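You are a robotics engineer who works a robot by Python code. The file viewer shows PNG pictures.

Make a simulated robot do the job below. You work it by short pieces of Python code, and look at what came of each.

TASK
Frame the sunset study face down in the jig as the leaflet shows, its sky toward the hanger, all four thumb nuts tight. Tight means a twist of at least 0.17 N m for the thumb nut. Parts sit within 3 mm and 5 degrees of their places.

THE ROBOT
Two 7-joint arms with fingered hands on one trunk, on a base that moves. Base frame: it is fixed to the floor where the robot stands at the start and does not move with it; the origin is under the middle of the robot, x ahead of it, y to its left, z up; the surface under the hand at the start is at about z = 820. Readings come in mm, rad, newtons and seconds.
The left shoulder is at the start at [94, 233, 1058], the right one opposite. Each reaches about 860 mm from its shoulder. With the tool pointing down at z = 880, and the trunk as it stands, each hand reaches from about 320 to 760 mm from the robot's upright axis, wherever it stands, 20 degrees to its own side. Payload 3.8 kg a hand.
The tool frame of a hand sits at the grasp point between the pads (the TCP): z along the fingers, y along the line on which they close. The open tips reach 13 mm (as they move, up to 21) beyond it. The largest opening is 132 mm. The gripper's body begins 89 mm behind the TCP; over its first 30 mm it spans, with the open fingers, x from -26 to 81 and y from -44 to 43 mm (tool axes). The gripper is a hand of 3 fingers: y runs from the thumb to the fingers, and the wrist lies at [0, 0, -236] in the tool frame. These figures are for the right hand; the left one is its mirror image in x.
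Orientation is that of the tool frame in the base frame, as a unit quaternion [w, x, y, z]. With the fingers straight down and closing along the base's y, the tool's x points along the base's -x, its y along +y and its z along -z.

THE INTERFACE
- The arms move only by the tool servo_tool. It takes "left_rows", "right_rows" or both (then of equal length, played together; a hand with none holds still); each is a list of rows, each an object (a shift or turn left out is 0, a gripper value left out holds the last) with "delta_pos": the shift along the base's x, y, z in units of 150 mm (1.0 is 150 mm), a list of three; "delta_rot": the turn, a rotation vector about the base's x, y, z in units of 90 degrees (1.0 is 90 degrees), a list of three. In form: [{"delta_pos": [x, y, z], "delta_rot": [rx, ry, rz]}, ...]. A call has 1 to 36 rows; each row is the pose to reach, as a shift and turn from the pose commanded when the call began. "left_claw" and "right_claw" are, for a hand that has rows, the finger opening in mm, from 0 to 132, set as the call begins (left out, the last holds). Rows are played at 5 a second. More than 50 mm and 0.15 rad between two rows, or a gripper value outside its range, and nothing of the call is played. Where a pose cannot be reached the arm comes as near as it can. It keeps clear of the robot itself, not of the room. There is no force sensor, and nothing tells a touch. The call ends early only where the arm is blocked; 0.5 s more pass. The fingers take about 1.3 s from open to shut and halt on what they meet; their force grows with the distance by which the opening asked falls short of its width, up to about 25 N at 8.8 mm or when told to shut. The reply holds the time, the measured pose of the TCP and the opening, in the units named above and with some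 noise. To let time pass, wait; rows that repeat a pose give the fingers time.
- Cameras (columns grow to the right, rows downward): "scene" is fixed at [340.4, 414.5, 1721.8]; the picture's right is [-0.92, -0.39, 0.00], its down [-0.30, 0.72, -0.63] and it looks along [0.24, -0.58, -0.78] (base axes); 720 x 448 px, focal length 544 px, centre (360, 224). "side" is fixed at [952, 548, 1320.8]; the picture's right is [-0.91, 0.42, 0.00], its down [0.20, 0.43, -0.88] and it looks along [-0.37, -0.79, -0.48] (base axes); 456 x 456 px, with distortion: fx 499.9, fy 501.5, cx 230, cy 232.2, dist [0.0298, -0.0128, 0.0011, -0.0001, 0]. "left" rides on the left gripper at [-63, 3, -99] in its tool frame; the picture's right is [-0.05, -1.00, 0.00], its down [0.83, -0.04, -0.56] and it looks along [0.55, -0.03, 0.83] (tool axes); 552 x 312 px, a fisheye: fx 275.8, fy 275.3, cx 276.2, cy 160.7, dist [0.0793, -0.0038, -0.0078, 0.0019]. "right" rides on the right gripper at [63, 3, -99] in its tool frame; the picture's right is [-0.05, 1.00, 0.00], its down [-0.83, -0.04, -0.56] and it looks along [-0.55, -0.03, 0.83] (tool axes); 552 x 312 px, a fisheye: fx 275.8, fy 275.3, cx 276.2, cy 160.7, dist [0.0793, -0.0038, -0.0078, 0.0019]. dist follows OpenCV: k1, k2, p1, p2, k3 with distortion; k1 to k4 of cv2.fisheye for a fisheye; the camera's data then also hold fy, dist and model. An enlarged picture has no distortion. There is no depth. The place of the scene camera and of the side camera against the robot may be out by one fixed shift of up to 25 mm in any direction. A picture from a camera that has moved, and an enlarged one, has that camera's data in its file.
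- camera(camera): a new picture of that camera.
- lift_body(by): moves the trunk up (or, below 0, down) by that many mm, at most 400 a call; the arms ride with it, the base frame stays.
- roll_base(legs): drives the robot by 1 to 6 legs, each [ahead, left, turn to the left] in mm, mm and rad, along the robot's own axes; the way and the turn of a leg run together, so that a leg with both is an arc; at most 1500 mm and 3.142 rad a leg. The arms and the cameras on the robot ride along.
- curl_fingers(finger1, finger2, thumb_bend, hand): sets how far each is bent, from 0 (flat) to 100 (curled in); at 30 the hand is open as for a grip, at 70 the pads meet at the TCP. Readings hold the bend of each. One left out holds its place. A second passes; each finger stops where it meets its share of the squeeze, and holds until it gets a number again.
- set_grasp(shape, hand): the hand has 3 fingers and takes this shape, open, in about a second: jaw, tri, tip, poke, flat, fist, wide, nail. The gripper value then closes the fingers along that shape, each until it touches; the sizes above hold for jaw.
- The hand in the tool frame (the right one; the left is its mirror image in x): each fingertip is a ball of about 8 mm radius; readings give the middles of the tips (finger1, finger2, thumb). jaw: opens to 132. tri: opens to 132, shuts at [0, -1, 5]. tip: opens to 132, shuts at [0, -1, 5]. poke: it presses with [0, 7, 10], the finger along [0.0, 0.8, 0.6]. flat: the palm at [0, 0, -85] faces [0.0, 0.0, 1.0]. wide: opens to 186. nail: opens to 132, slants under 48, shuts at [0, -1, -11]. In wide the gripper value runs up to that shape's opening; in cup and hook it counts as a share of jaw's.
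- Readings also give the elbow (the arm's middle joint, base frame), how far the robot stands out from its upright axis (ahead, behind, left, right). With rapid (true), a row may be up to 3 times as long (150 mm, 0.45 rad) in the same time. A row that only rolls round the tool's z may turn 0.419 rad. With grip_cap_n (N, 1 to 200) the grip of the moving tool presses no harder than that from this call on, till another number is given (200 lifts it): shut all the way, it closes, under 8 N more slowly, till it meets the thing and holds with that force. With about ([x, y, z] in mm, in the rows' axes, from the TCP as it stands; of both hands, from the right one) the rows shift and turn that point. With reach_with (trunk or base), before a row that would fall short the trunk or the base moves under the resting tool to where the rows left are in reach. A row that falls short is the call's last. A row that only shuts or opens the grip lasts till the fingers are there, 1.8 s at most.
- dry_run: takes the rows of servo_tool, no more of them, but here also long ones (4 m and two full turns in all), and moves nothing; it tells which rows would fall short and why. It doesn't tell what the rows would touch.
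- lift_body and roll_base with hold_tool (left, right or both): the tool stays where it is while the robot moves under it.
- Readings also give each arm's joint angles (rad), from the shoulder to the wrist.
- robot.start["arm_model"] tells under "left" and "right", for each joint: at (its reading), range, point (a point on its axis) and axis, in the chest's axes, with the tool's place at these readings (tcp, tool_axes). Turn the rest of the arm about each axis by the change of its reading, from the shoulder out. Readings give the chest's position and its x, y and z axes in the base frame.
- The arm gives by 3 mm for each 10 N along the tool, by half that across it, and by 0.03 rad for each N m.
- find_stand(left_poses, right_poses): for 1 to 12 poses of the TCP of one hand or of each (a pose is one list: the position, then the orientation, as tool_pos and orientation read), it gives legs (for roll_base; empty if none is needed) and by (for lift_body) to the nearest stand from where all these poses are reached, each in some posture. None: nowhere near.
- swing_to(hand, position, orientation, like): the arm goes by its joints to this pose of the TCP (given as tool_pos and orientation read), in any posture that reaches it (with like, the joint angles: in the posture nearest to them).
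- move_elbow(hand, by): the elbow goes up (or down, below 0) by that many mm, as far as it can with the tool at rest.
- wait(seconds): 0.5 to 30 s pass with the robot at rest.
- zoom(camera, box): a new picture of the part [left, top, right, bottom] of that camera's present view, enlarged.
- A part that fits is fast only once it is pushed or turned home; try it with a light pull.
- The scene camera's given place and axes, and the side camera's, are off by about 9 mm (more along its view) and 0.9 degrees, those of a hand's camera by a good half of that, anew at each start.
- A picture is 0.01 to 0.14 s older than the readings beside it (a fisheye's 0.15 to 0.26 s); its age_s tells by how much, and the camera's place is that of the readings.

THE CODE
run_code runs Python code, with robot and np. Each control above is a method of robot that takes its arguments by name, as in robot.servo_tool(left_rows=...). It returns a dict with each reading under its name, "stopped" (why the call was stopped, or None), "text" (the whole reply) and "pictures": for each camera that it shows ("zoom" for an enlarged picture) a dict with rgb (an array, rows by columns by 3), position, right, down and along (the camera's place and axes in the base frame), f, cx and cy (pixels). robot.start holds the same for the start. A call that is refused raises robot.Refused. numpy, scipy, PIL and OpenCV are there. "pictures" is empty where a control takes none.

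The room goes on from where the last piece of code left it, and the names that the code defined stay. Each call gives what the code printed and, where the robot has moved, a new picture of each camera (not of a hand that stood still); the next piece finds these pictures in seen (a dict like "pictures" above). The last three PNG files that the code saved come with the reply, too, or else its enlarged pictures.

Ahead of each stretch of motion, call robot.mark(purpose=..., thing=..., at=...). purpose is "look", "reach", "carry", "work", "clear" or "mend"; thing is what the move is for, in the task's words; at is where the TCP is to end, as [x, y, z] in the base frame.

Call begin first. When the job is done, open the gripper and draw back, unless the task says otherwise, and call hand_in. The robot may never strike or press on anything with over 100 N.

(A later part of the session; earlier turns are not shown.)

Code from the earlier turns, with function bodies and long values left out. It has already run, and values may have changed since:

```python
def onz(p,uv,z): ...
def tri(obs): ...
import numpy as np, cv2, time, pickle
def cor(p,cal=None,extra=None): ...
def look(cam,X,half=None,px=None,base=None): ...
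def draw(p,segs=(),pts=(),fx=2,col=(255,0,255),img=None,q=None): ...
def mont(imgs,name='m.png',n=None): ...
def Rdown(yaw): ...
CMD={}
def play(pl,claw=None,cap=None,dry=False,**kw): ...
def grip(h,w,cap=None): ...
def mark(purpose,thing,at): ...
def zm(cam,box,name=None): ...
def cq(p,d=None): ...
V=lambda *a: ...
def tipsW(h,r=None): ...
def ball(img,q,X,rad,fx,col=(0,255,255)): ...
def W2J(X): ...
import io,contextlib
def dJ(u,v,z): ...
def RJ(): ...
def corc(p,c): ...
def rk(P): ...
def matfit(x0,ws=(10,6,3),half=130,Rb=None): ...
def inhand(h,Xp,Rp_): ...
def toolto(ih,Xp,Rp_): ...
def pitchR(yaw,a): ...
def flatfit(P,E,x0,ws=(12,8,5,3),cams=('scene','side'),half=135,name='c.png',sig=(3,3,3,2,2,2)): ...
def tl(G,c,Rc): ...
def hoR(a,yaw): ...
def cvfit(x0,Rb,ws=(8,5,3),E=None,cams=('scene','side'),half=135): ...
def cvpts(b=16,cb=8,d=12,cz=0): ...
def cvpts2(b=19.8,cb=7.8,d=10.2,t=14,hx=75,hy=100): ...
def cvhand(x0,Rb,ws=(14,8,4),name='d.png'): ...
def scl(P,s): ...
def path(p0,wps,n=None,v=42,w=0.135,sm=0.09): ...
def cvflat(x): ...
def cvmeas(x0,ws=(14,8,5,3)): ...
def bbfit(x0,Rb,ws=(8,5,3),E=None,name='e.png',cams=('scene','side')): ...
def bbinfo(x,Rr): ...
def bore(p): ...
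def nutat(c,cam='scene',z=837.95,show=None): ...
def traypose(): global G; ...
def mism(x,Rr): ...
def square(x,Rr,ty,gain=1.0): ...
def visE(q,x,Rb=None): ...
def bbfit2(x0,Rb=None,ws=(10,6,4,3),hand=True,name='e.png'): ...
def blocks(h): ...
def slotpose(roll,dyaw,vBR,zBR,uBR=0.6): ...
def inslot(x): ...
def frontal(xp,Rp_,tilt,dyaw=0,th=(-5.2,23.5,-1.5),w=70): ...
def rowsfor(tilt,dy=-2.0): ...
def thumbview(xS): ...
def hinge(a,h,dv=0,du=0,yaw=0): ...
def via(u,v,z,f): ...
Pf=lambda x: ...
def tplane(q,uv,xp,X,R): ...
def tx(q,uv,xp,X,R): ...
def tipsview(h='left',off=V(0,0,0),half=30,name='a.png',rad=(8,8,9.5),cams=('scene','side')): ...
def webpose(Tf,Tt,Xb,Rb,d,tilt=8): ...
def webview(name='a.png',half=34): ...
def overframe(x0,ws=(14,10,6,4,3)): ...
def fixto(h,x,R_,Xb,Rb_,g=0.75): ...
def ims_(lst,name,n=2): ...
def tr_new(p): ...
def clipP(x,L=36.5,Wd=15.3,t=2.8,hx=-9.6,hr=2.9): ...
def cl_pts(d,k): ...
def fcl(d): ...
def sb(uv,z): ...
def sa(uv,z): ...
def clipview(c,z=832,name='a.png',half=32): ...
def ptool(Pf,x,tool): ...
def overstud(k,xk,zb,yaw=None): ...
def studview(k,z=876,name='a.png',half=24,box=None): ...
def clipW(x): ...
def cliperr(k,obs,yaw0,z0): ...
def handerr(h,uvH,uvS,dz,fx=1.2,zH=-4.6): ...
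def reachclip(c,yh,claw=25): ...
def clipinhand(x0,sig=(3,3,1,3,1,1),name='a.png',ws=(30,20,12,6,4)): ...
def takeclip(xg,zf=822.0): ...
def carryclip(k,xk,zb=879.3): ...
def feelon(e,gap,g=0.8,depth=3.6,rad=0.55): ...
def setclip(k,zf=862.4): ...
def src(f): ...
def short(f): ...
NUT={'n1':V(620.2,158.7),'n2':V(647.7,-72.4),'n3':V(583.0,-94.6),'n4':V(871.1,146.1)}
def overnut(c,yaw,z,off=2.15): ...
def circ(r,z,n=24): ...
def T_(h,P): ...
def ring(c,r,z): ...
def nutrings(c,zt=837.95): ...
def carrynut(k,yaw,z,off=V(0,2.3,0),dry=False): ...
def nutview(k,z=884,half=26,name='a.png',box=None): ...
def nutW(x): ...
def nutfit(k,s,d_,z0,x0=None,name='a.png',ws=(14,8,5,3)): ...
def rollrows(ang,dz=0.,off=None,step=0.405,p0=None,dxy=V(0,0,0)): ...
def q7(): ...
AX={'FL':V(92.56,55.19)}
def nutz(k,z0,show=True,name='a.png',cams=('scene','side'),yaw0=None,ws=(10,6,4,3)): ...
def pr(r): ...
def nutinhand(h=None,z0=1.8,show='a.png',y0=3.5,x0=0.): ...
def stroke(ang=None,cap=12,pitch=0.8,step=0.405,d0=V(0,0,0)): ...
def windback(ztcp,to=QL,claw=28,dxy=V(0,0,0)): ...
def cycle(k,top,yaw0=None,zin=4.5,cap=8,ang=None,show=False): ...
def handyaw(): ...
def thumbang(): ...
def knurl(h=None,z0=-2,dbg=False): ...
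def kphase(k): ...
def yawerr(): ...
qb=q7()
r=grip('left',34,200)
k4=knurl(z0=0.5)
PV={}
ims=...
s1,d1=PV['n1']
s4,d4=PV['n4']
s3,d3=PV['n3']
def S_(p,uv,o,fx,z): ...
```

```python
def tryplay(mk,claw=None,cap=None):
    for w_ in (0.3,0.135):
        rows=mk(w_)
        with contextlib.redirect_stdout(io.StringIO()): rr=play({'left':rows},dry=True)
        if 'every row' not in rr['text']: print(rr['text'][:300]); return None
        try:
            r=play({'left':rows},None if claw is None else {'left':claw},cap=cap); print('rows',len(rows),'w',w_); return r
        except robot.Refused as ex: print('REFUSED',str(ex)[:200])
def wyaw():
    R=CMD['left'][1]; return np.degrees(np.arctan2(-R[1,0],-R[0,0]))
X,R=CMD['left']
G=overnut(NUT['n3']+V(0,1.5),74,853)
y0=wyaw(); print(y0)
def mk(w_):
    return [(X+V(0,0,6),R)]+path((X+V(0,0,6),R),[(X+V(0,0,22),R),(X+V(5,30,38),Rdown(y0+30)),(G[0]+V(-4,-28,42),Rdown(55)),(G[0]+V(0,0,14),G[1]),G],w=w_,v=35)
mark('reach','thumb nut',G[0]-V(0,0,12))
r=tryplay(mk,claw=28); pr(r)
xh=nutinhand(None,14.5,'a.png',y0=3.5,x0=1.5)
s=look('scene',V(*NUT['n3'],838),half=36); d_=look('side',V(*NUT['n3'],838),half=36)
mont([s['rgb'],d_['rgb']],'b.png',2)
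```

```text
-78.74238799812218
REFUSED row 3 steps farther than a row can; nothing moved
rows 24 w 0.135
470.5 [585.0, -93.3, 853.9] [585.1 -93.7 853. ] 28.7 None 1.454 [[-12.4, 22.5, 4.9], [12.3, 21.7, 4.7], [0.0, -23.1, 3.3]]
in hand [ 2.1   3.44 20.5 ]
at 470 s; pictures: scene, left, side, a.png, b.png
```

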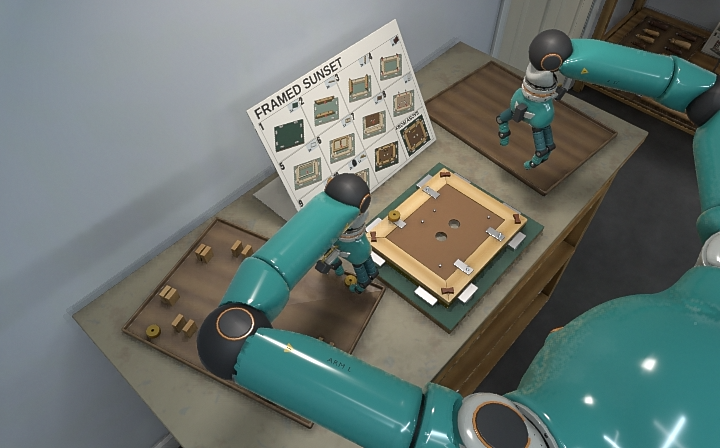

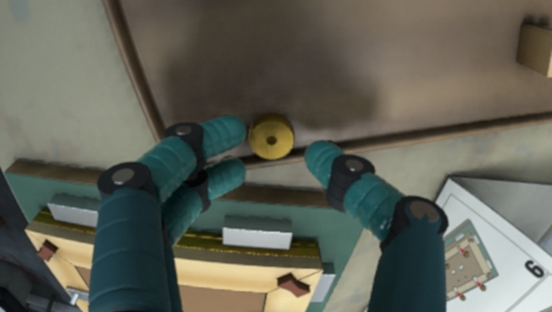

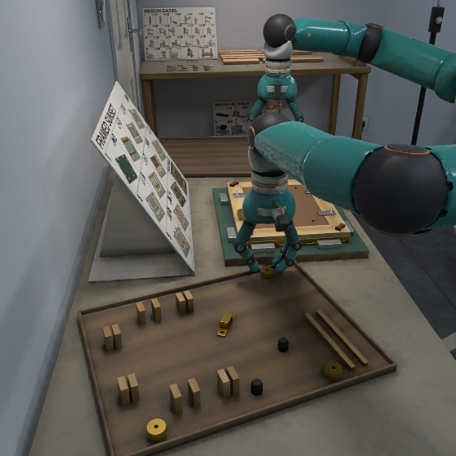

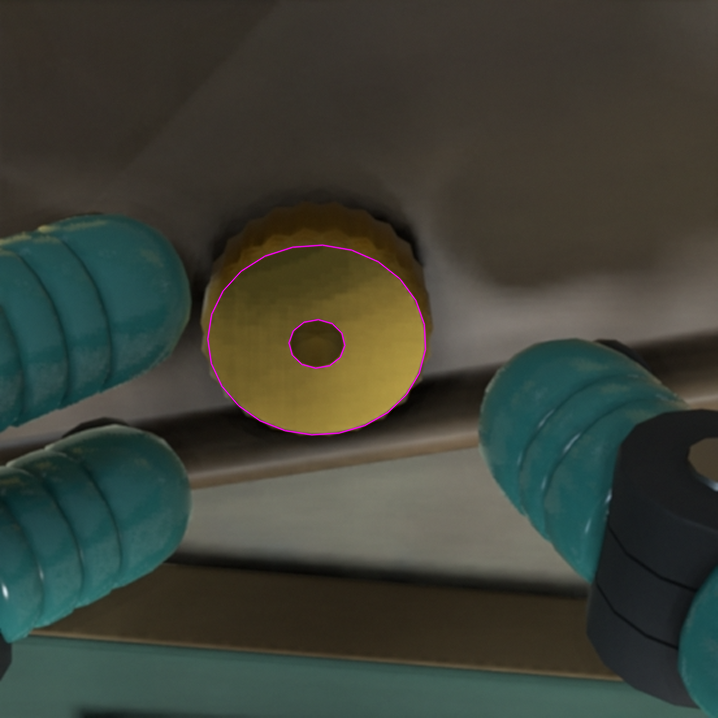

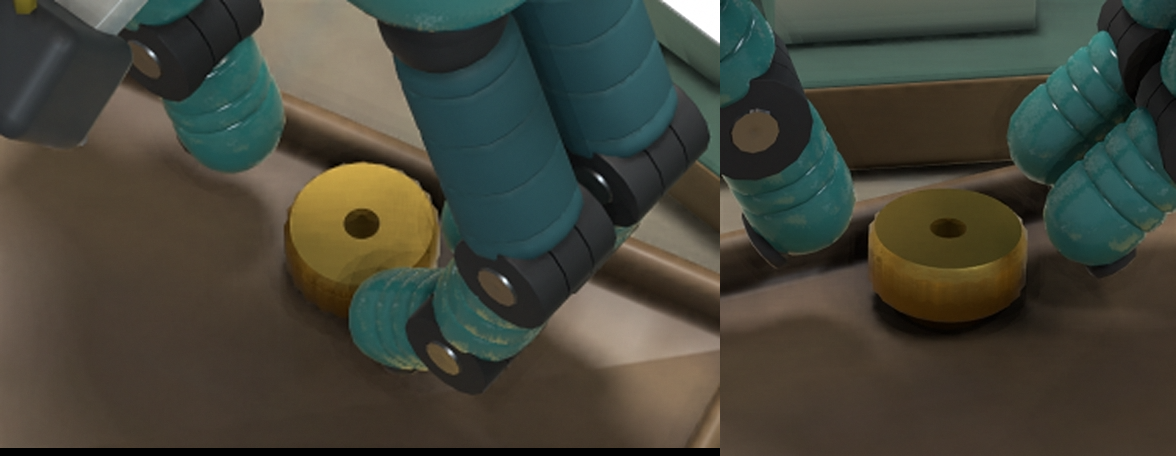

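```python
tw=tipsW('left'); ims=[]
for p,q,fx in [(s,cq(s),1.3),(d_,cq(d_),1.6)]:
    im=draw(p,ring(V(*NUT['n3'],0),11.5,837.95),fx=fx,q=q)
    for X_,rad in zip(tw,(7.5,7.5,8.7)): ball(im,q,X_,rad,fx)
    ims.append(im)
mont(ims,'a.png',2)
print(tw)
h=zm('left',[215,75,345,215]); xh=nutinhand(h,17,'b.png')
print(T_(h,onz(cor(h),V(317,344)/1.3,837.95)))
```

```text
[[566.76 -75.24 848.89]
 [560.78 -99.22 849.11]
 [607.24 -99.61 850.7 ]]
in hand [ 2.1   3.44 20.51]
[-0.53  3.51 15.92]
at 470 s; pictures: a.png, b.png
```

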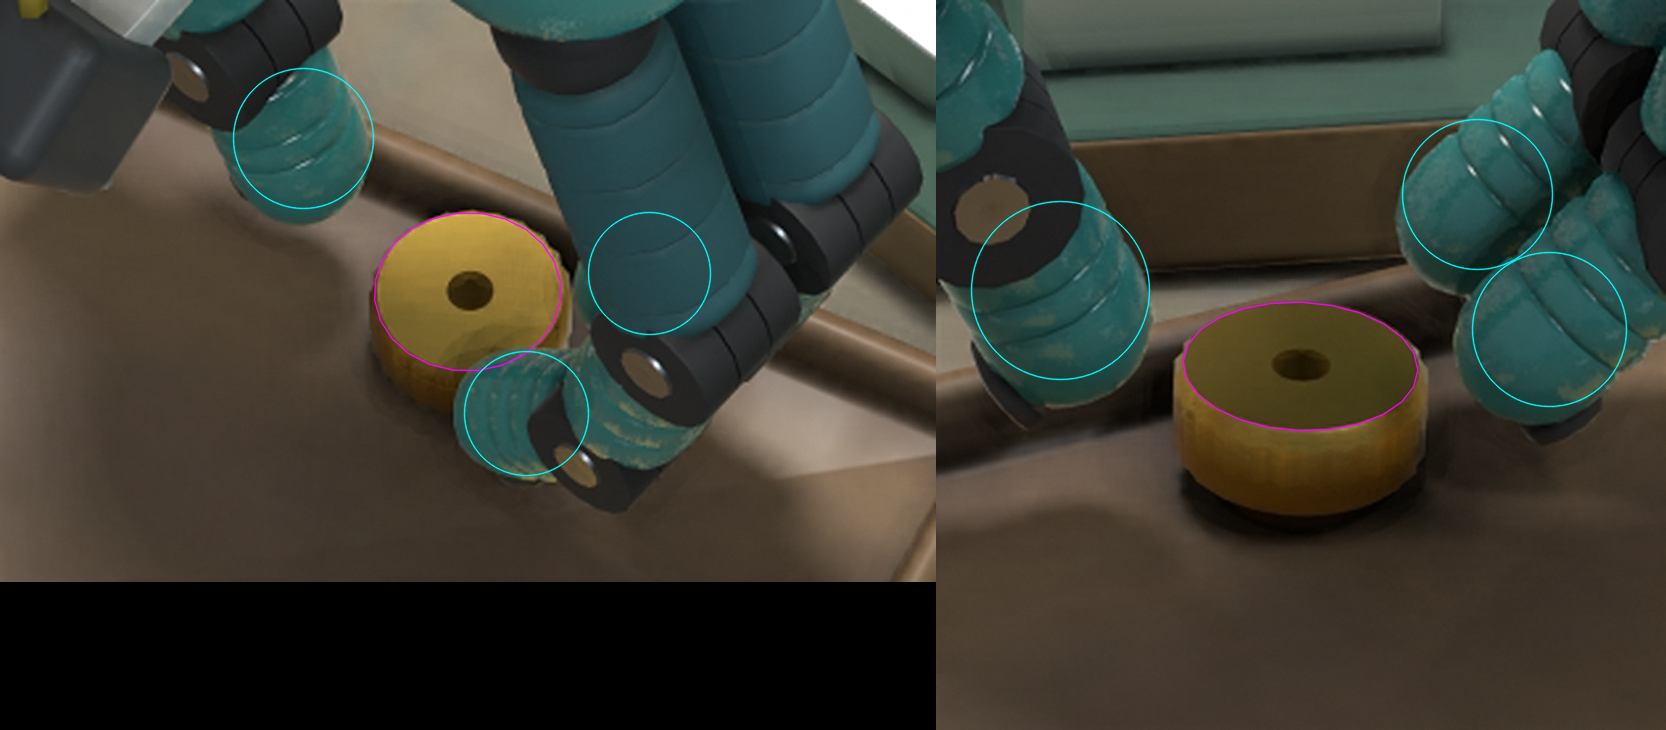

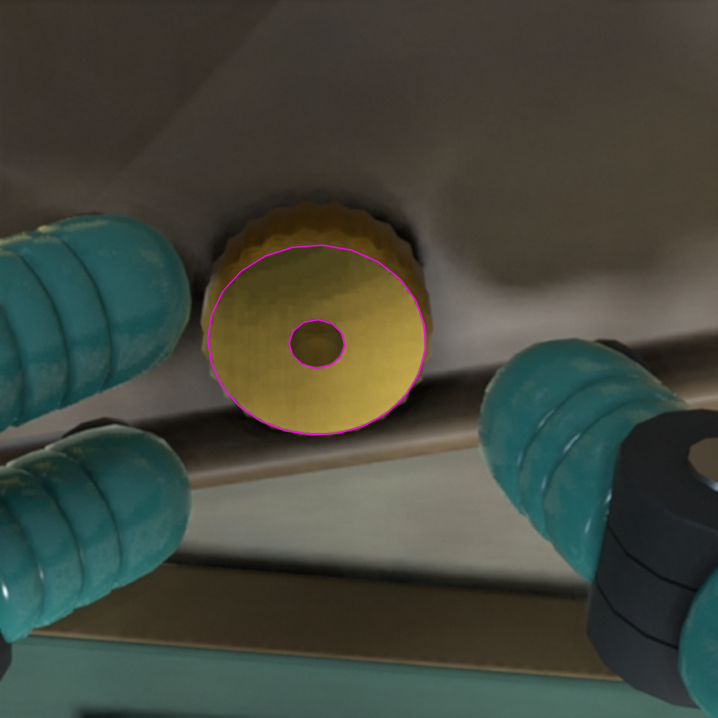

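```python
a=tri([(cq(s),V(300,153)/1.3),(cq(d_),V(1064-936,317)/1.6)]); b=tri([(cq(s),V(516,421)/1.3),(cq(d_),V(1532-936,347)/1.6)])
print(a,a[0]-tw[2]); print(b,b[0]-tw[0])
```

```text
(array([607.32, -98.76, 848.13]), [0.05738428061786091, 0.05738428061792216]) [ 0.09  0.86 -2.57]
(array([568.17, -75.21, 846.81]), [0.4645309016502266, 0.46453090165020583]) [ 1.41  0.03 -2.09]
at 470 s; pictures: none, as the robot has not moved
```

```python
X,R=CMD['left']
d=V(-0.5,-1.1,0)
r=play({'left':[(V(X[0]+d[0],X[1]+d[1],z_),R) for z_ in (847.5,843,840.8)]}); pr(r)
r=play({'left':[CMD['left']]*2},{'left':0},cap=12); pr(r)
xh=nutinhand(None,1,'a.png')
s=look('scene',V(*NUT['n3'],836),half=36); d_=look('side',V(*NUT['n3'],836),half=36)
mont([s['rgb'],d_['rgb']],'b.png',2)
```

```text
471.3 [584.6, -95.3, 840.5] [584.6 -94.8 840.8] 28.7 None 1.459 [[-12.4, 22.5, 4.9], [12.3, 21.7, 4.7], [0.0, -23.1, 3.3]]
472.6 [584.7, -95.4, 840.8] [584.6 -94.8 840.8] 17.9 None 1.459 [[-11.7, 14.9, 4.8], [12.8, 18.1, 5.5], [-0.3, -16.4, 3.5]]
in hand [2.72 2.97 1.71]
at 473 s; pictures: scene, left, side, a.png, b.png
```

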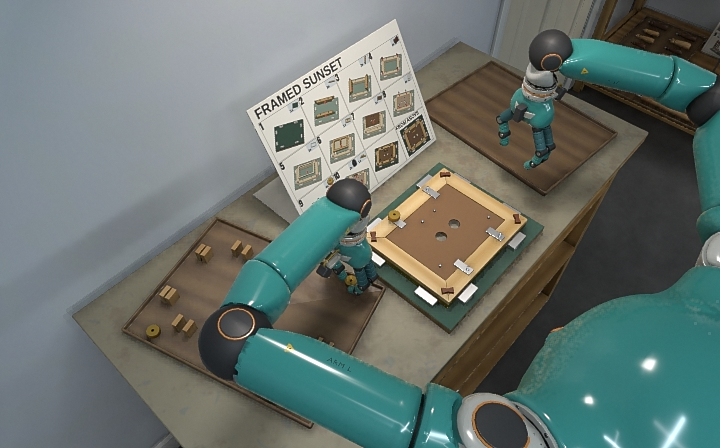

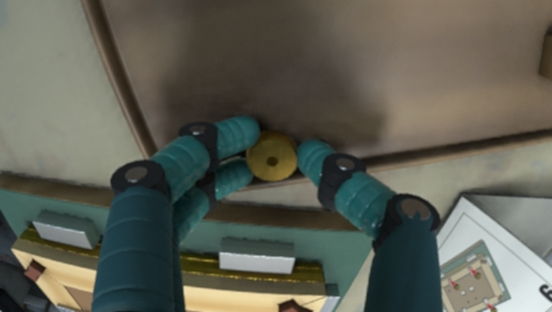

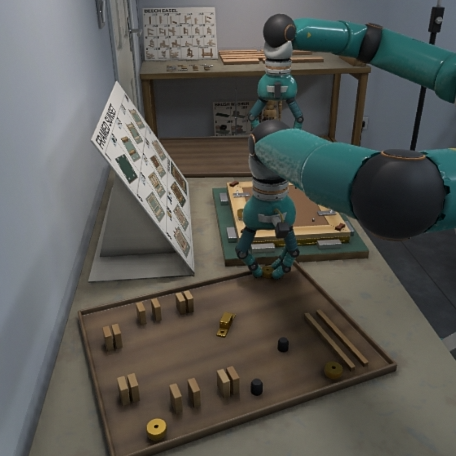

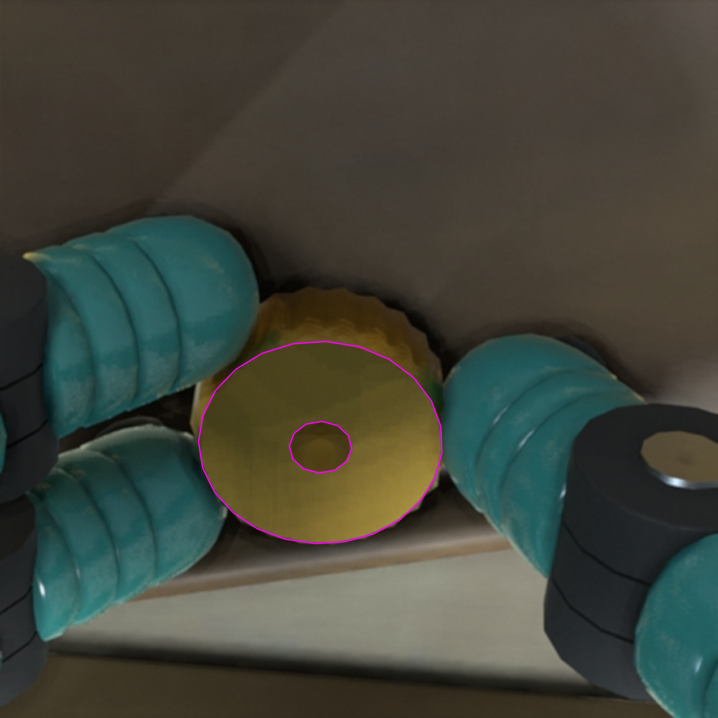

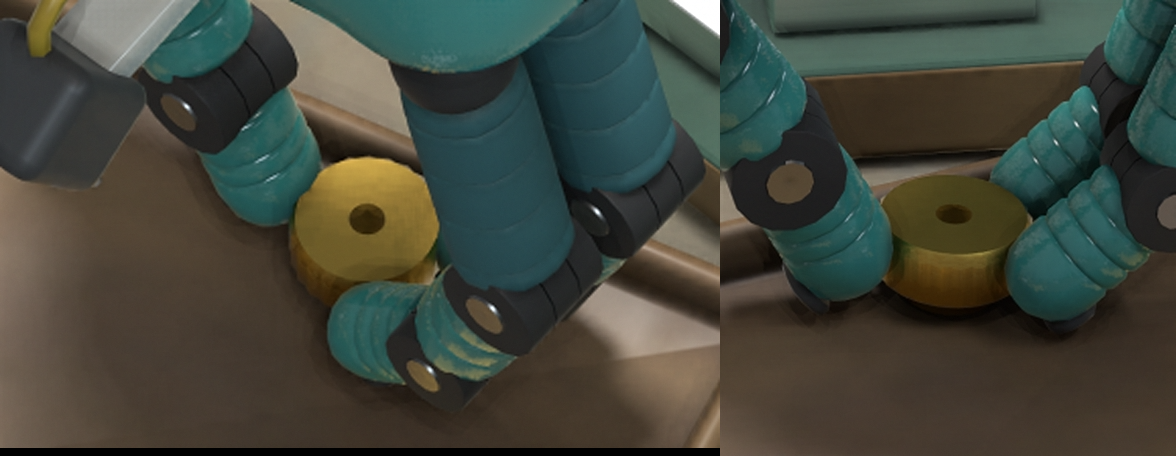

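```python
r=carrynut('FR',88,897.5,off=V(1.5,1.6,0))
h,s,d_=nutview('FR',name='b.png')
xh=nutinhand(h,1.5,None,x0=2.5)
def nutfit0(k,s,d_,zg,name='a.png'):
    best=None
    x,P=nutfit(k,s,d_,zg,ws=(40,28,18,10,5,3),name=name)
    return x,P
x,P=nutfit0('FR',s,d_,896)
```

```text
13 [518.4, -353.0, 896.4] [ 517.8  -353.04  897.5 ] 16.8 None [2.173, 0.272, -1.395, 0.728, -1.426, 1.592, 1.501]
in hand [3.39 3.14 1.63]
fit [ 93.71 -54.91 893.94  -0.     1.41  -1.49] sd [0.03 0.05 0.03 0.   0.1  0.17] n [8, 27] med 0.25
top-stud [1.26 0.49] bottom-stud [1.62 0.84] bottom z 880.1
at 476 s; pictures: scene, left, side, b.png, a.png
```

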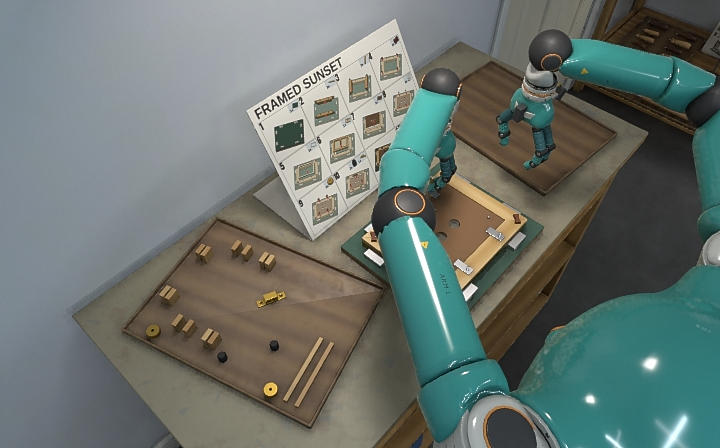

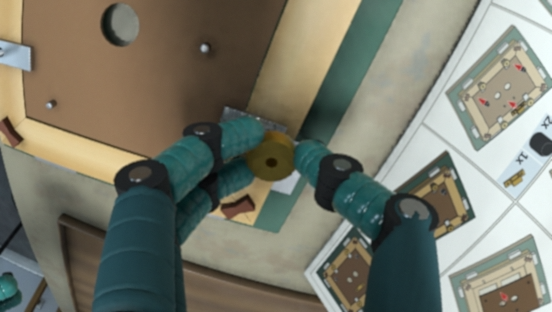

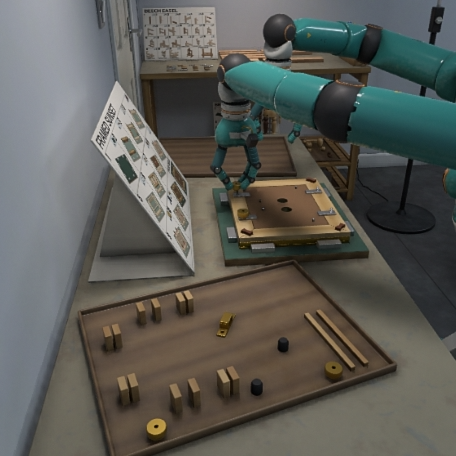

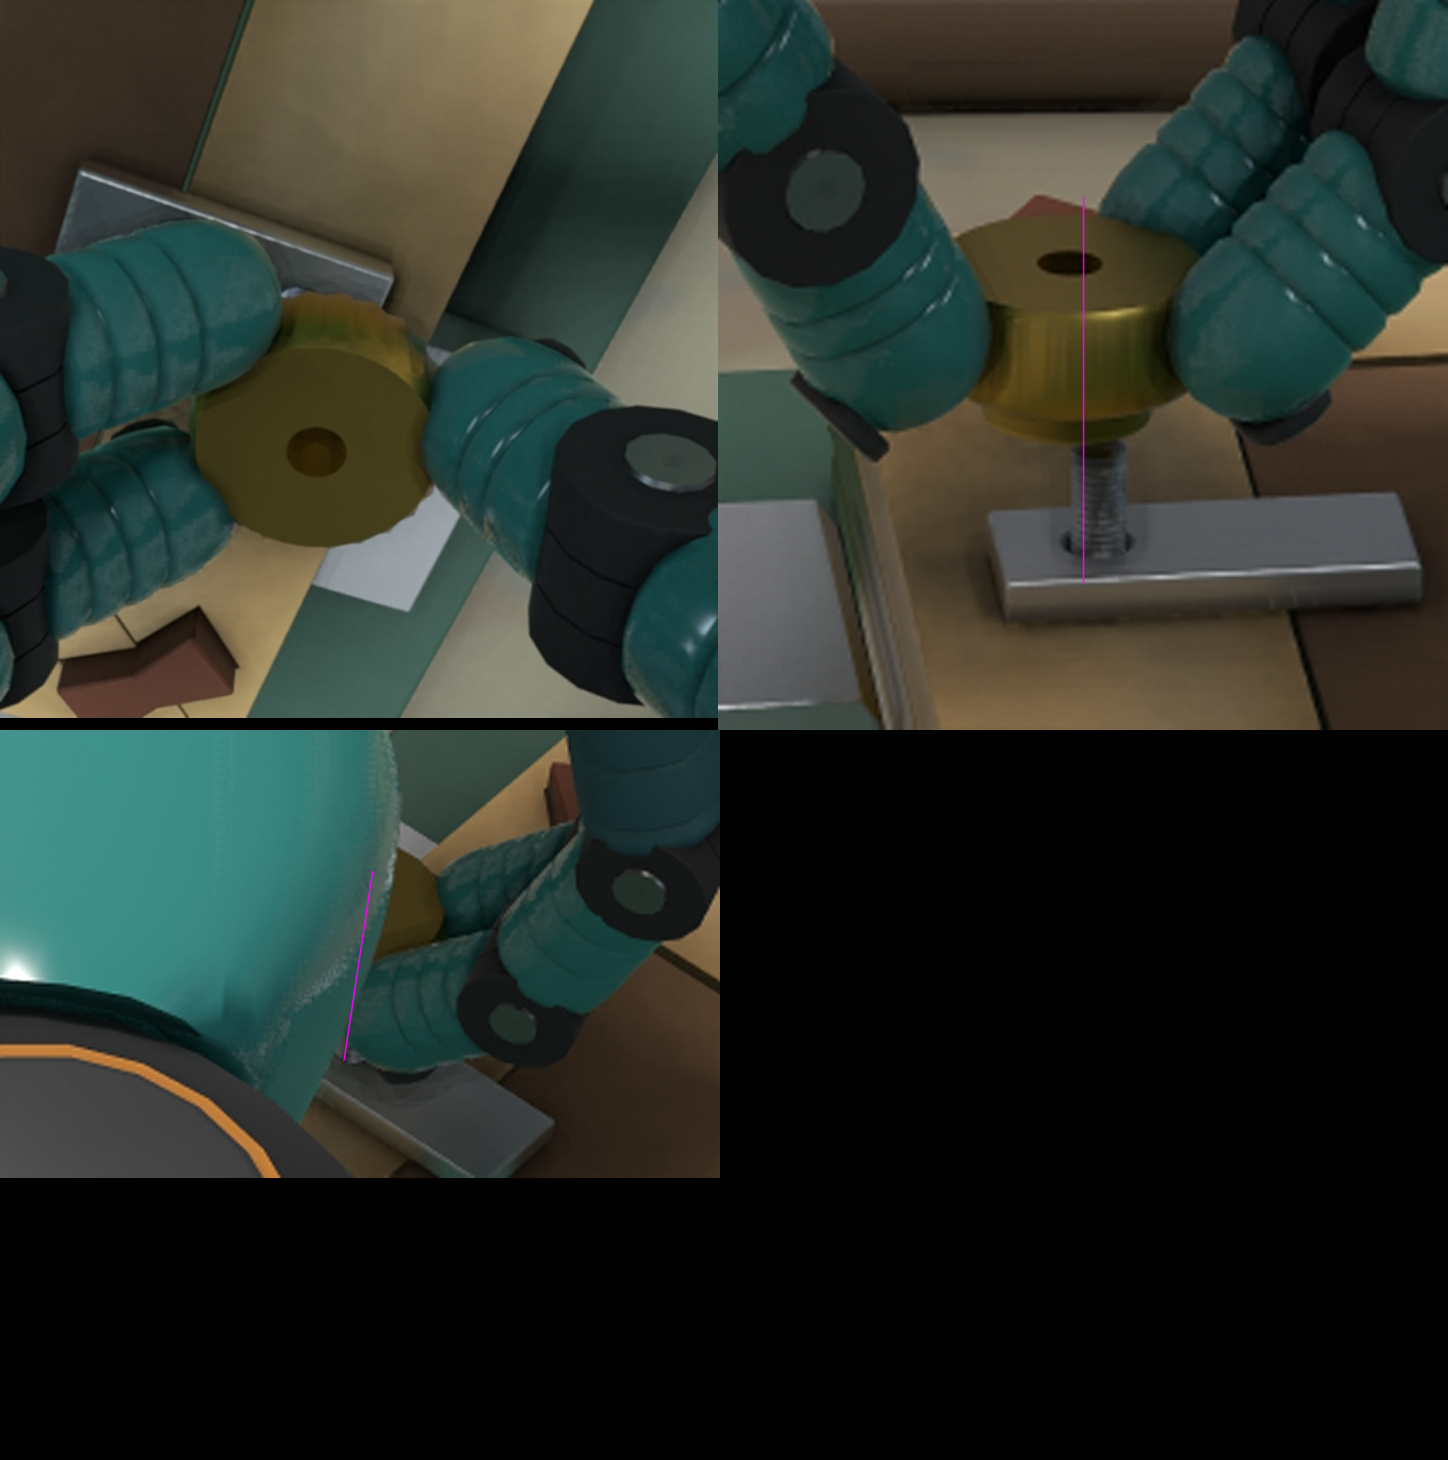

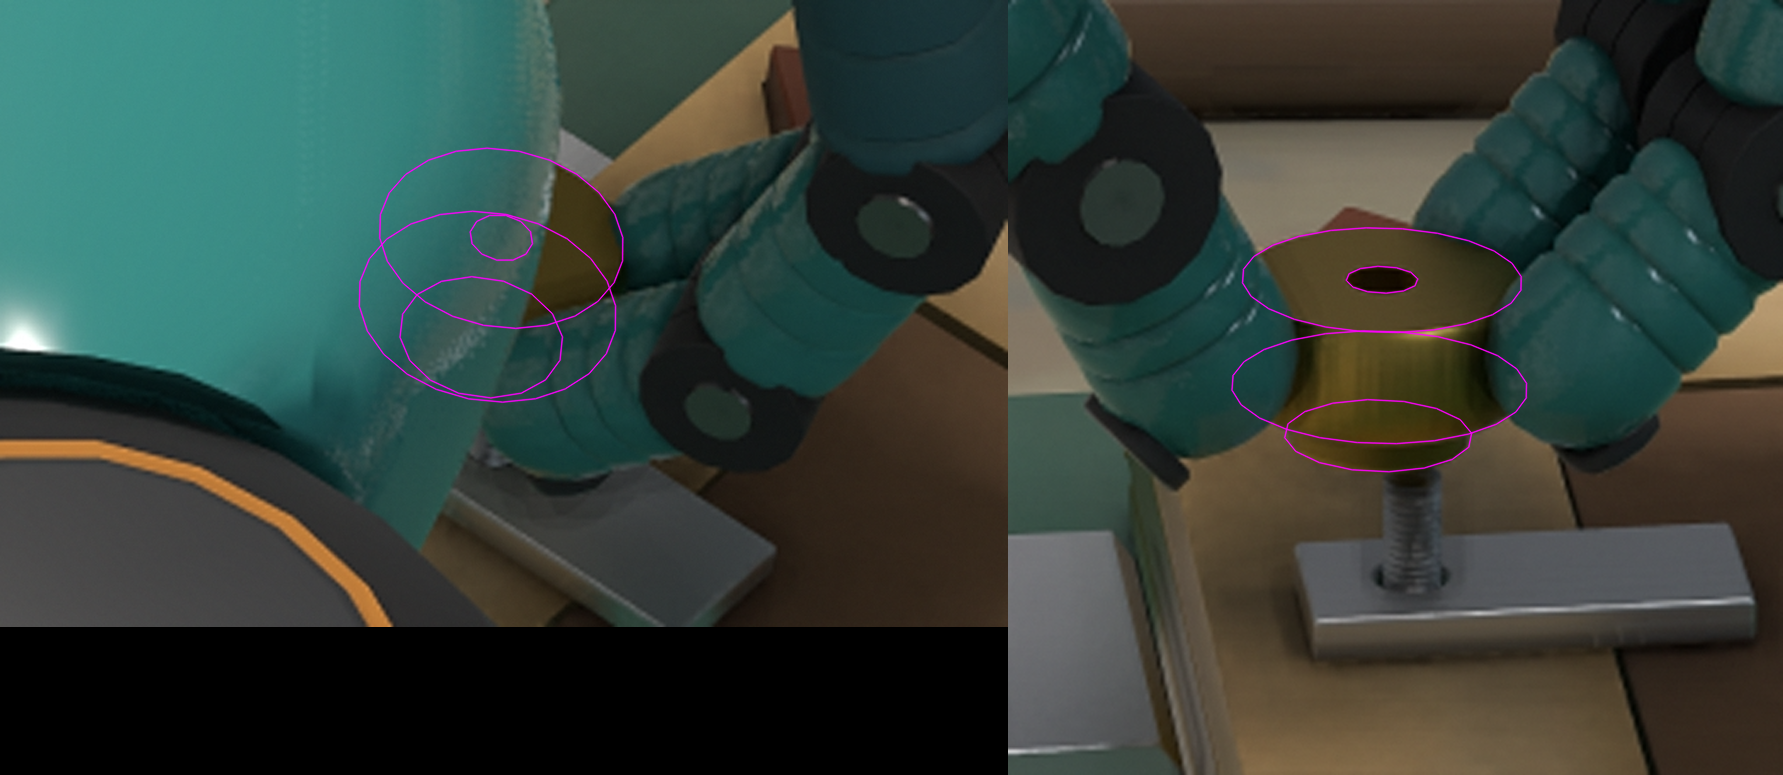

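```python
AX['FR']=V(91.15,-54.55)
X,R=CMD['left']
d=dJ(-2.7,0,0)
r=play({'left':[(X+0.7*d,R),(X+d+V(0,0,-1),R),(X+d+V(0,0,-3),R),(X+d+V(0,0,-5.5),R),(X+d+V(0,0,-8),R),(X+d+V(0,0,-10),R),(X+d+V(0,0,-11.3),R)]}); pr(r)
h,s,d_=nutview('FR',876,name='b.png')
x,P=nutfit('FR',s,d_,0,x0=np.r_[91.2,-54.55,883.8,0,0,0],ws=(20,14,8,5,3))
xh=nutinhand(h,1.5,None,x0=2.5)
```

```text
477.3 [513.7, -352.0, 891.3] [ 515.3 -352.1  886.2] 17.3 None 1.532 [[-12.4, 12.8, 4.1], [12.8, 16.5, 5.1], [0.2, -16.5, 2.7]]
fit [ 90.35 -50.59 884.42   0.    -7.99  -3.86] sd [0.04 0.08 0.06 0.   0.22 0.29] n [9, 12] med 0.64
top-stud [-2.1   4.81] bottom-stud [-1.18  2.88] bottom z 870.74
in hand [3.66 3.07 0.26]
at 477 s; pictures: scene, left, side, b.png, a.png
```

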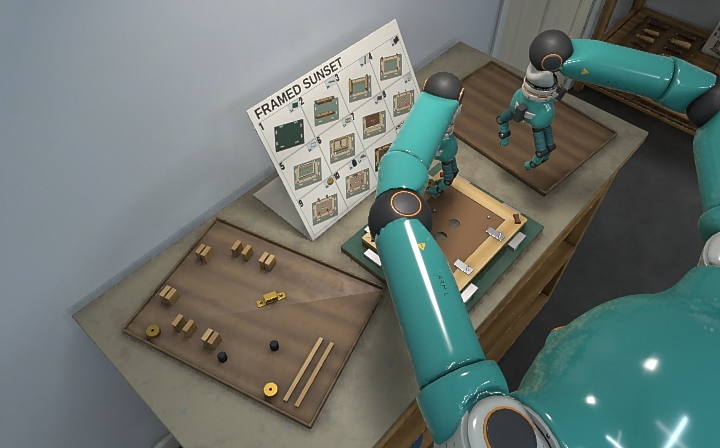

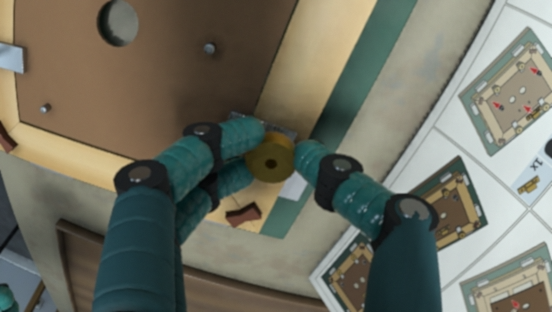

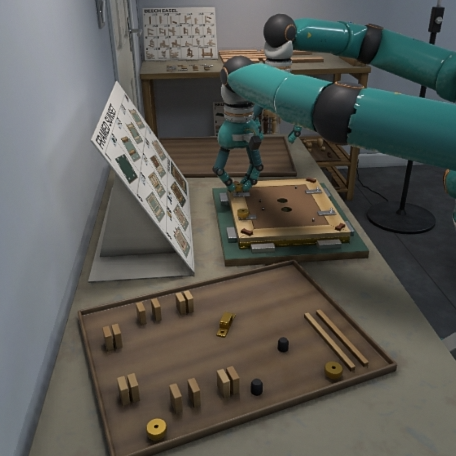

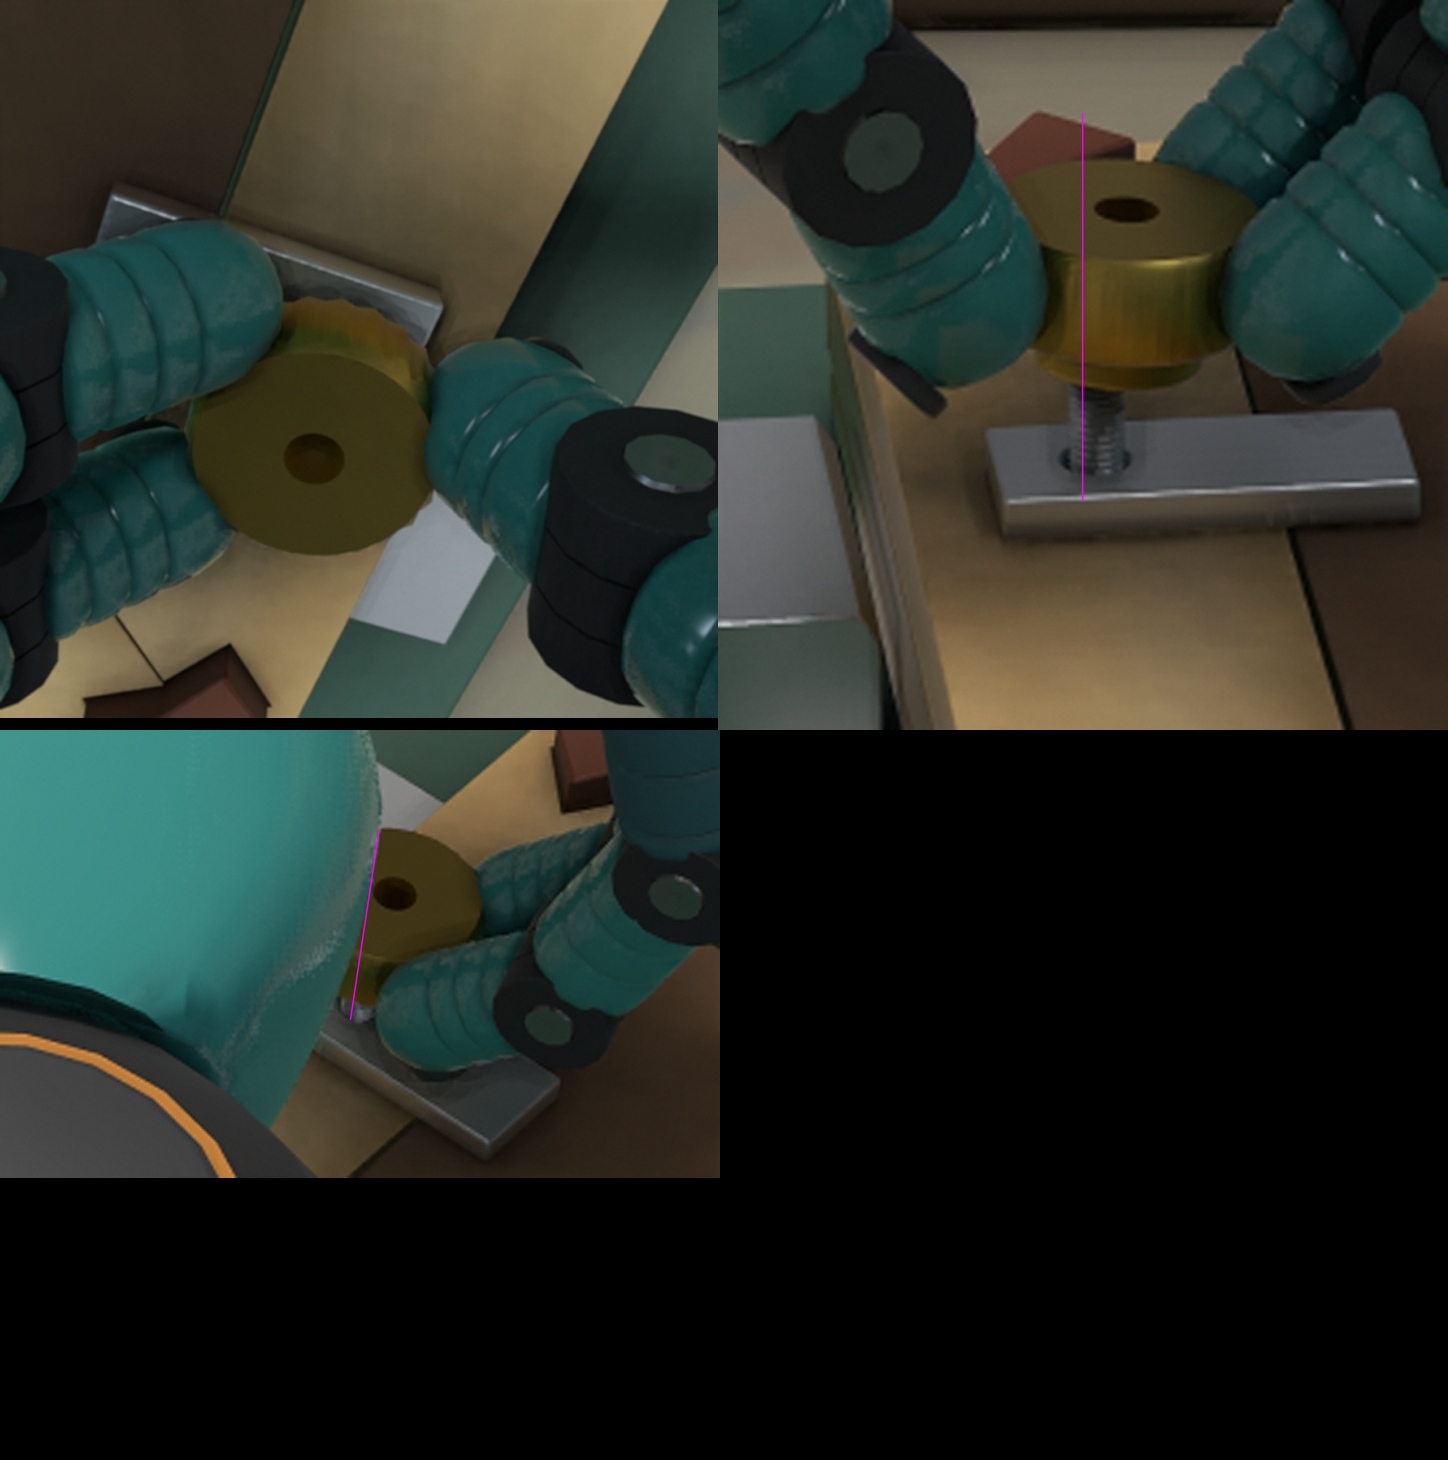

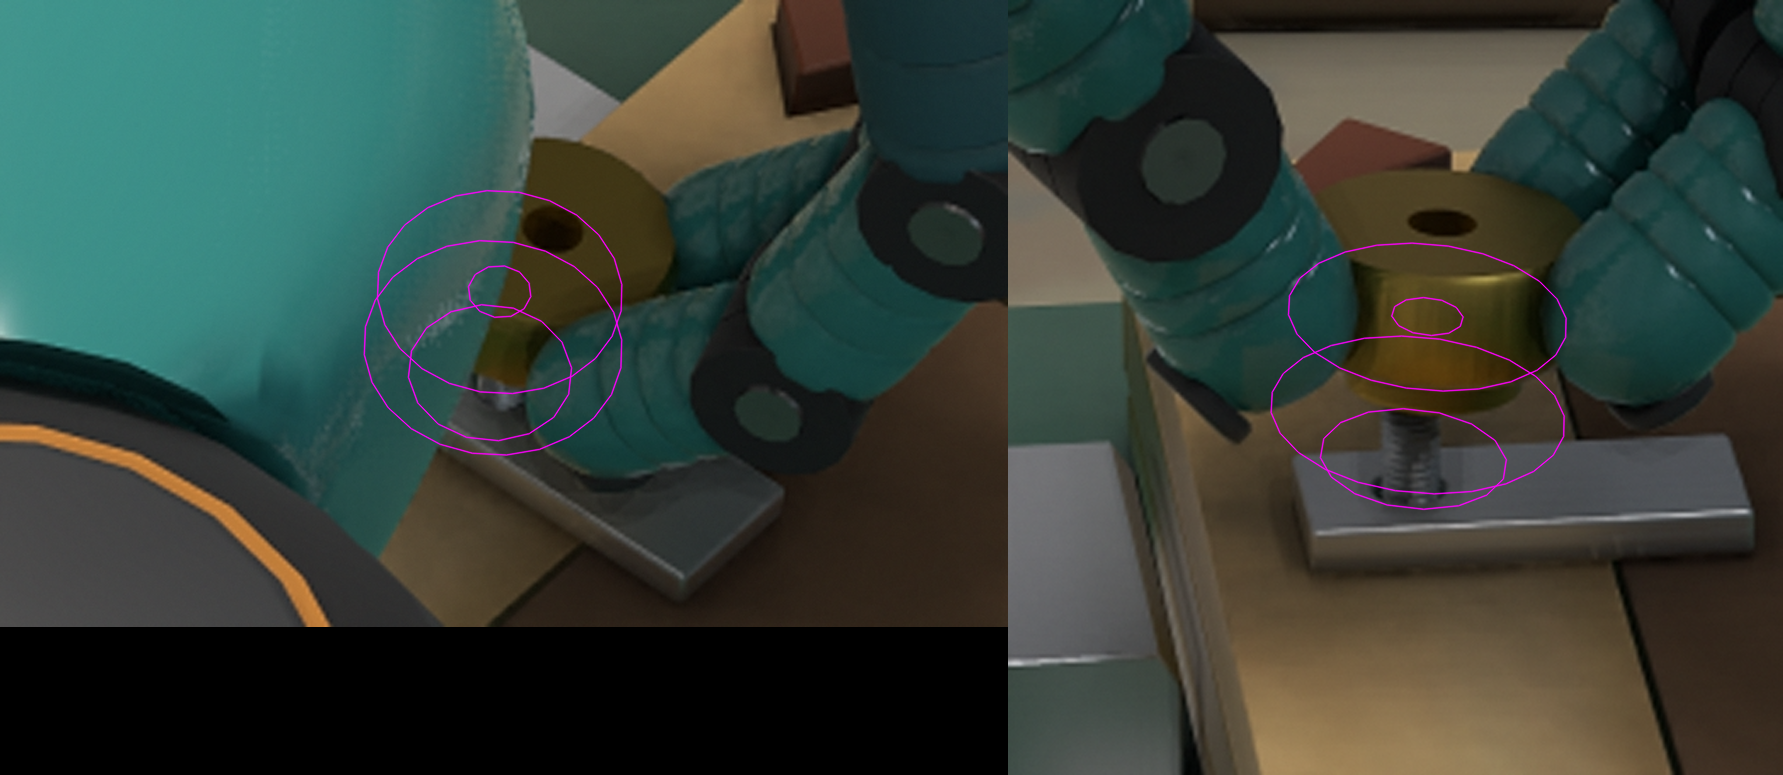

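```python
T0=tri([(cq(s),V(394,893-730)),(cq(d_),V(1127-718,209)/1.6)]); print(W2J(T0[0]),T0[1])
x,P=nutfit('FR',s,d_,0,x0=np.r_[W2J(T0[0]),0,0,0],ws=(10,6,4,3))
print(W2J(P['B'])[:2]-AX['FR'])
print(W2J(tri([(cq(s),V(499,398)/1.4),(cq(d_),V(1411-1008,490)/1.7)])[0]))
```

```text
[ 88.59 -55.16 890.75] [0.016145087580278557, 0.01614508758027815]
fit [ 88.5  -55.43 890.61  -0.     0.55  -3.34] sd [0.02 0.04 0.02 0.   0.09 0.16] n [21, 22] med 0.27
top-stud [-3.95 -0.03] bottom-stud [-3.14  0.11] bottom z 876.78
[-1.84 -0.74]
[ 90.97 -53.88 866.79]
at 477 s; pictures: a.png
```

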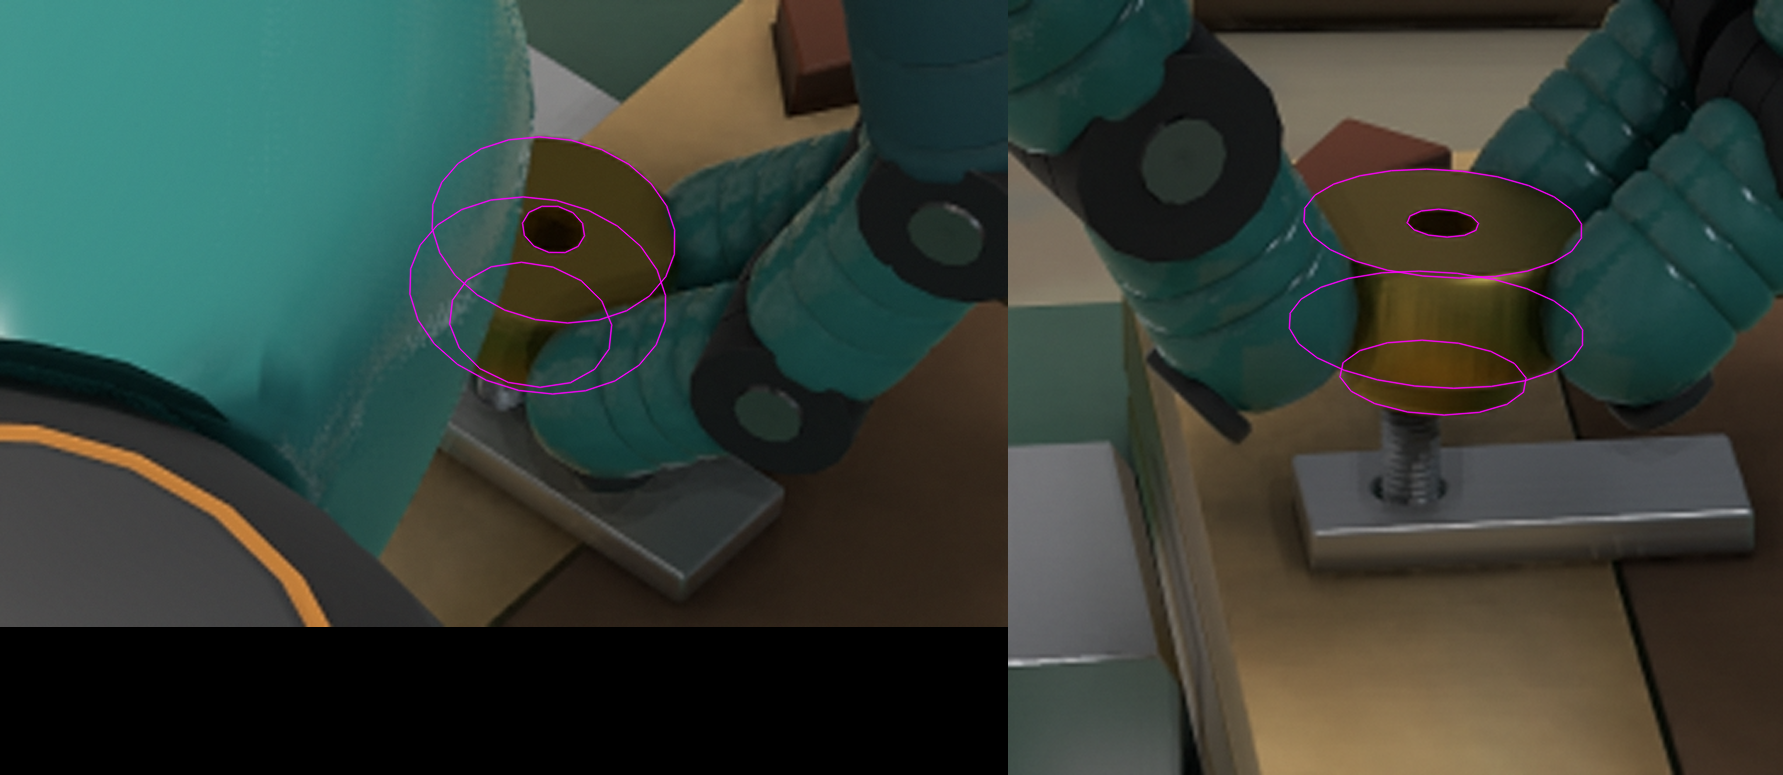

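```python
AX['FR']=V(91.1,-54.3)
X,R=CMD['left']
d=dJ(1.4,0.8,0)
mark('mend','thumb nut',X+d)
r=play({'left':[(X+V(0,0,3.5),R),(X+0.4*d+V(0,0,5.6),R),(X+d+V(0,0,5.6),R),(X+d+V(0,0,4.6),R)]}); pr(r)
h,s,d_=nutview('FR',880,name='b.png')
x,P=nutfit('FR',s,d_,0,x0=x+np.r_[1.4,0.8,-1,0,0,1],ws=(25,16,10,6,4,3))
print(W2J(P['B'])[:2]-AX['FR'])
```

```text
478.4 [517.4, -352.2, 891.3] [ 516.8 -351.9  890.8] 17.4 None 1.518 [[-12.4, 12.8, 4.1], [11.9, 15.8, 5.2], [-0.1, -17.2, 3.8]]
fit [ 91.44 -54.91 888.77  -0.     0.91  -1.01] sd [0.03 0.04 0.03 0.   0.1  0.15] n [17, 23] med 0.26
top-stud [-1.01  0.49] bottom-stud [-0.76  0.71] bottom z 874.92
[ 0.59 -0.39]
at 478 s; pictures: scene, side, b.png, a.png
```

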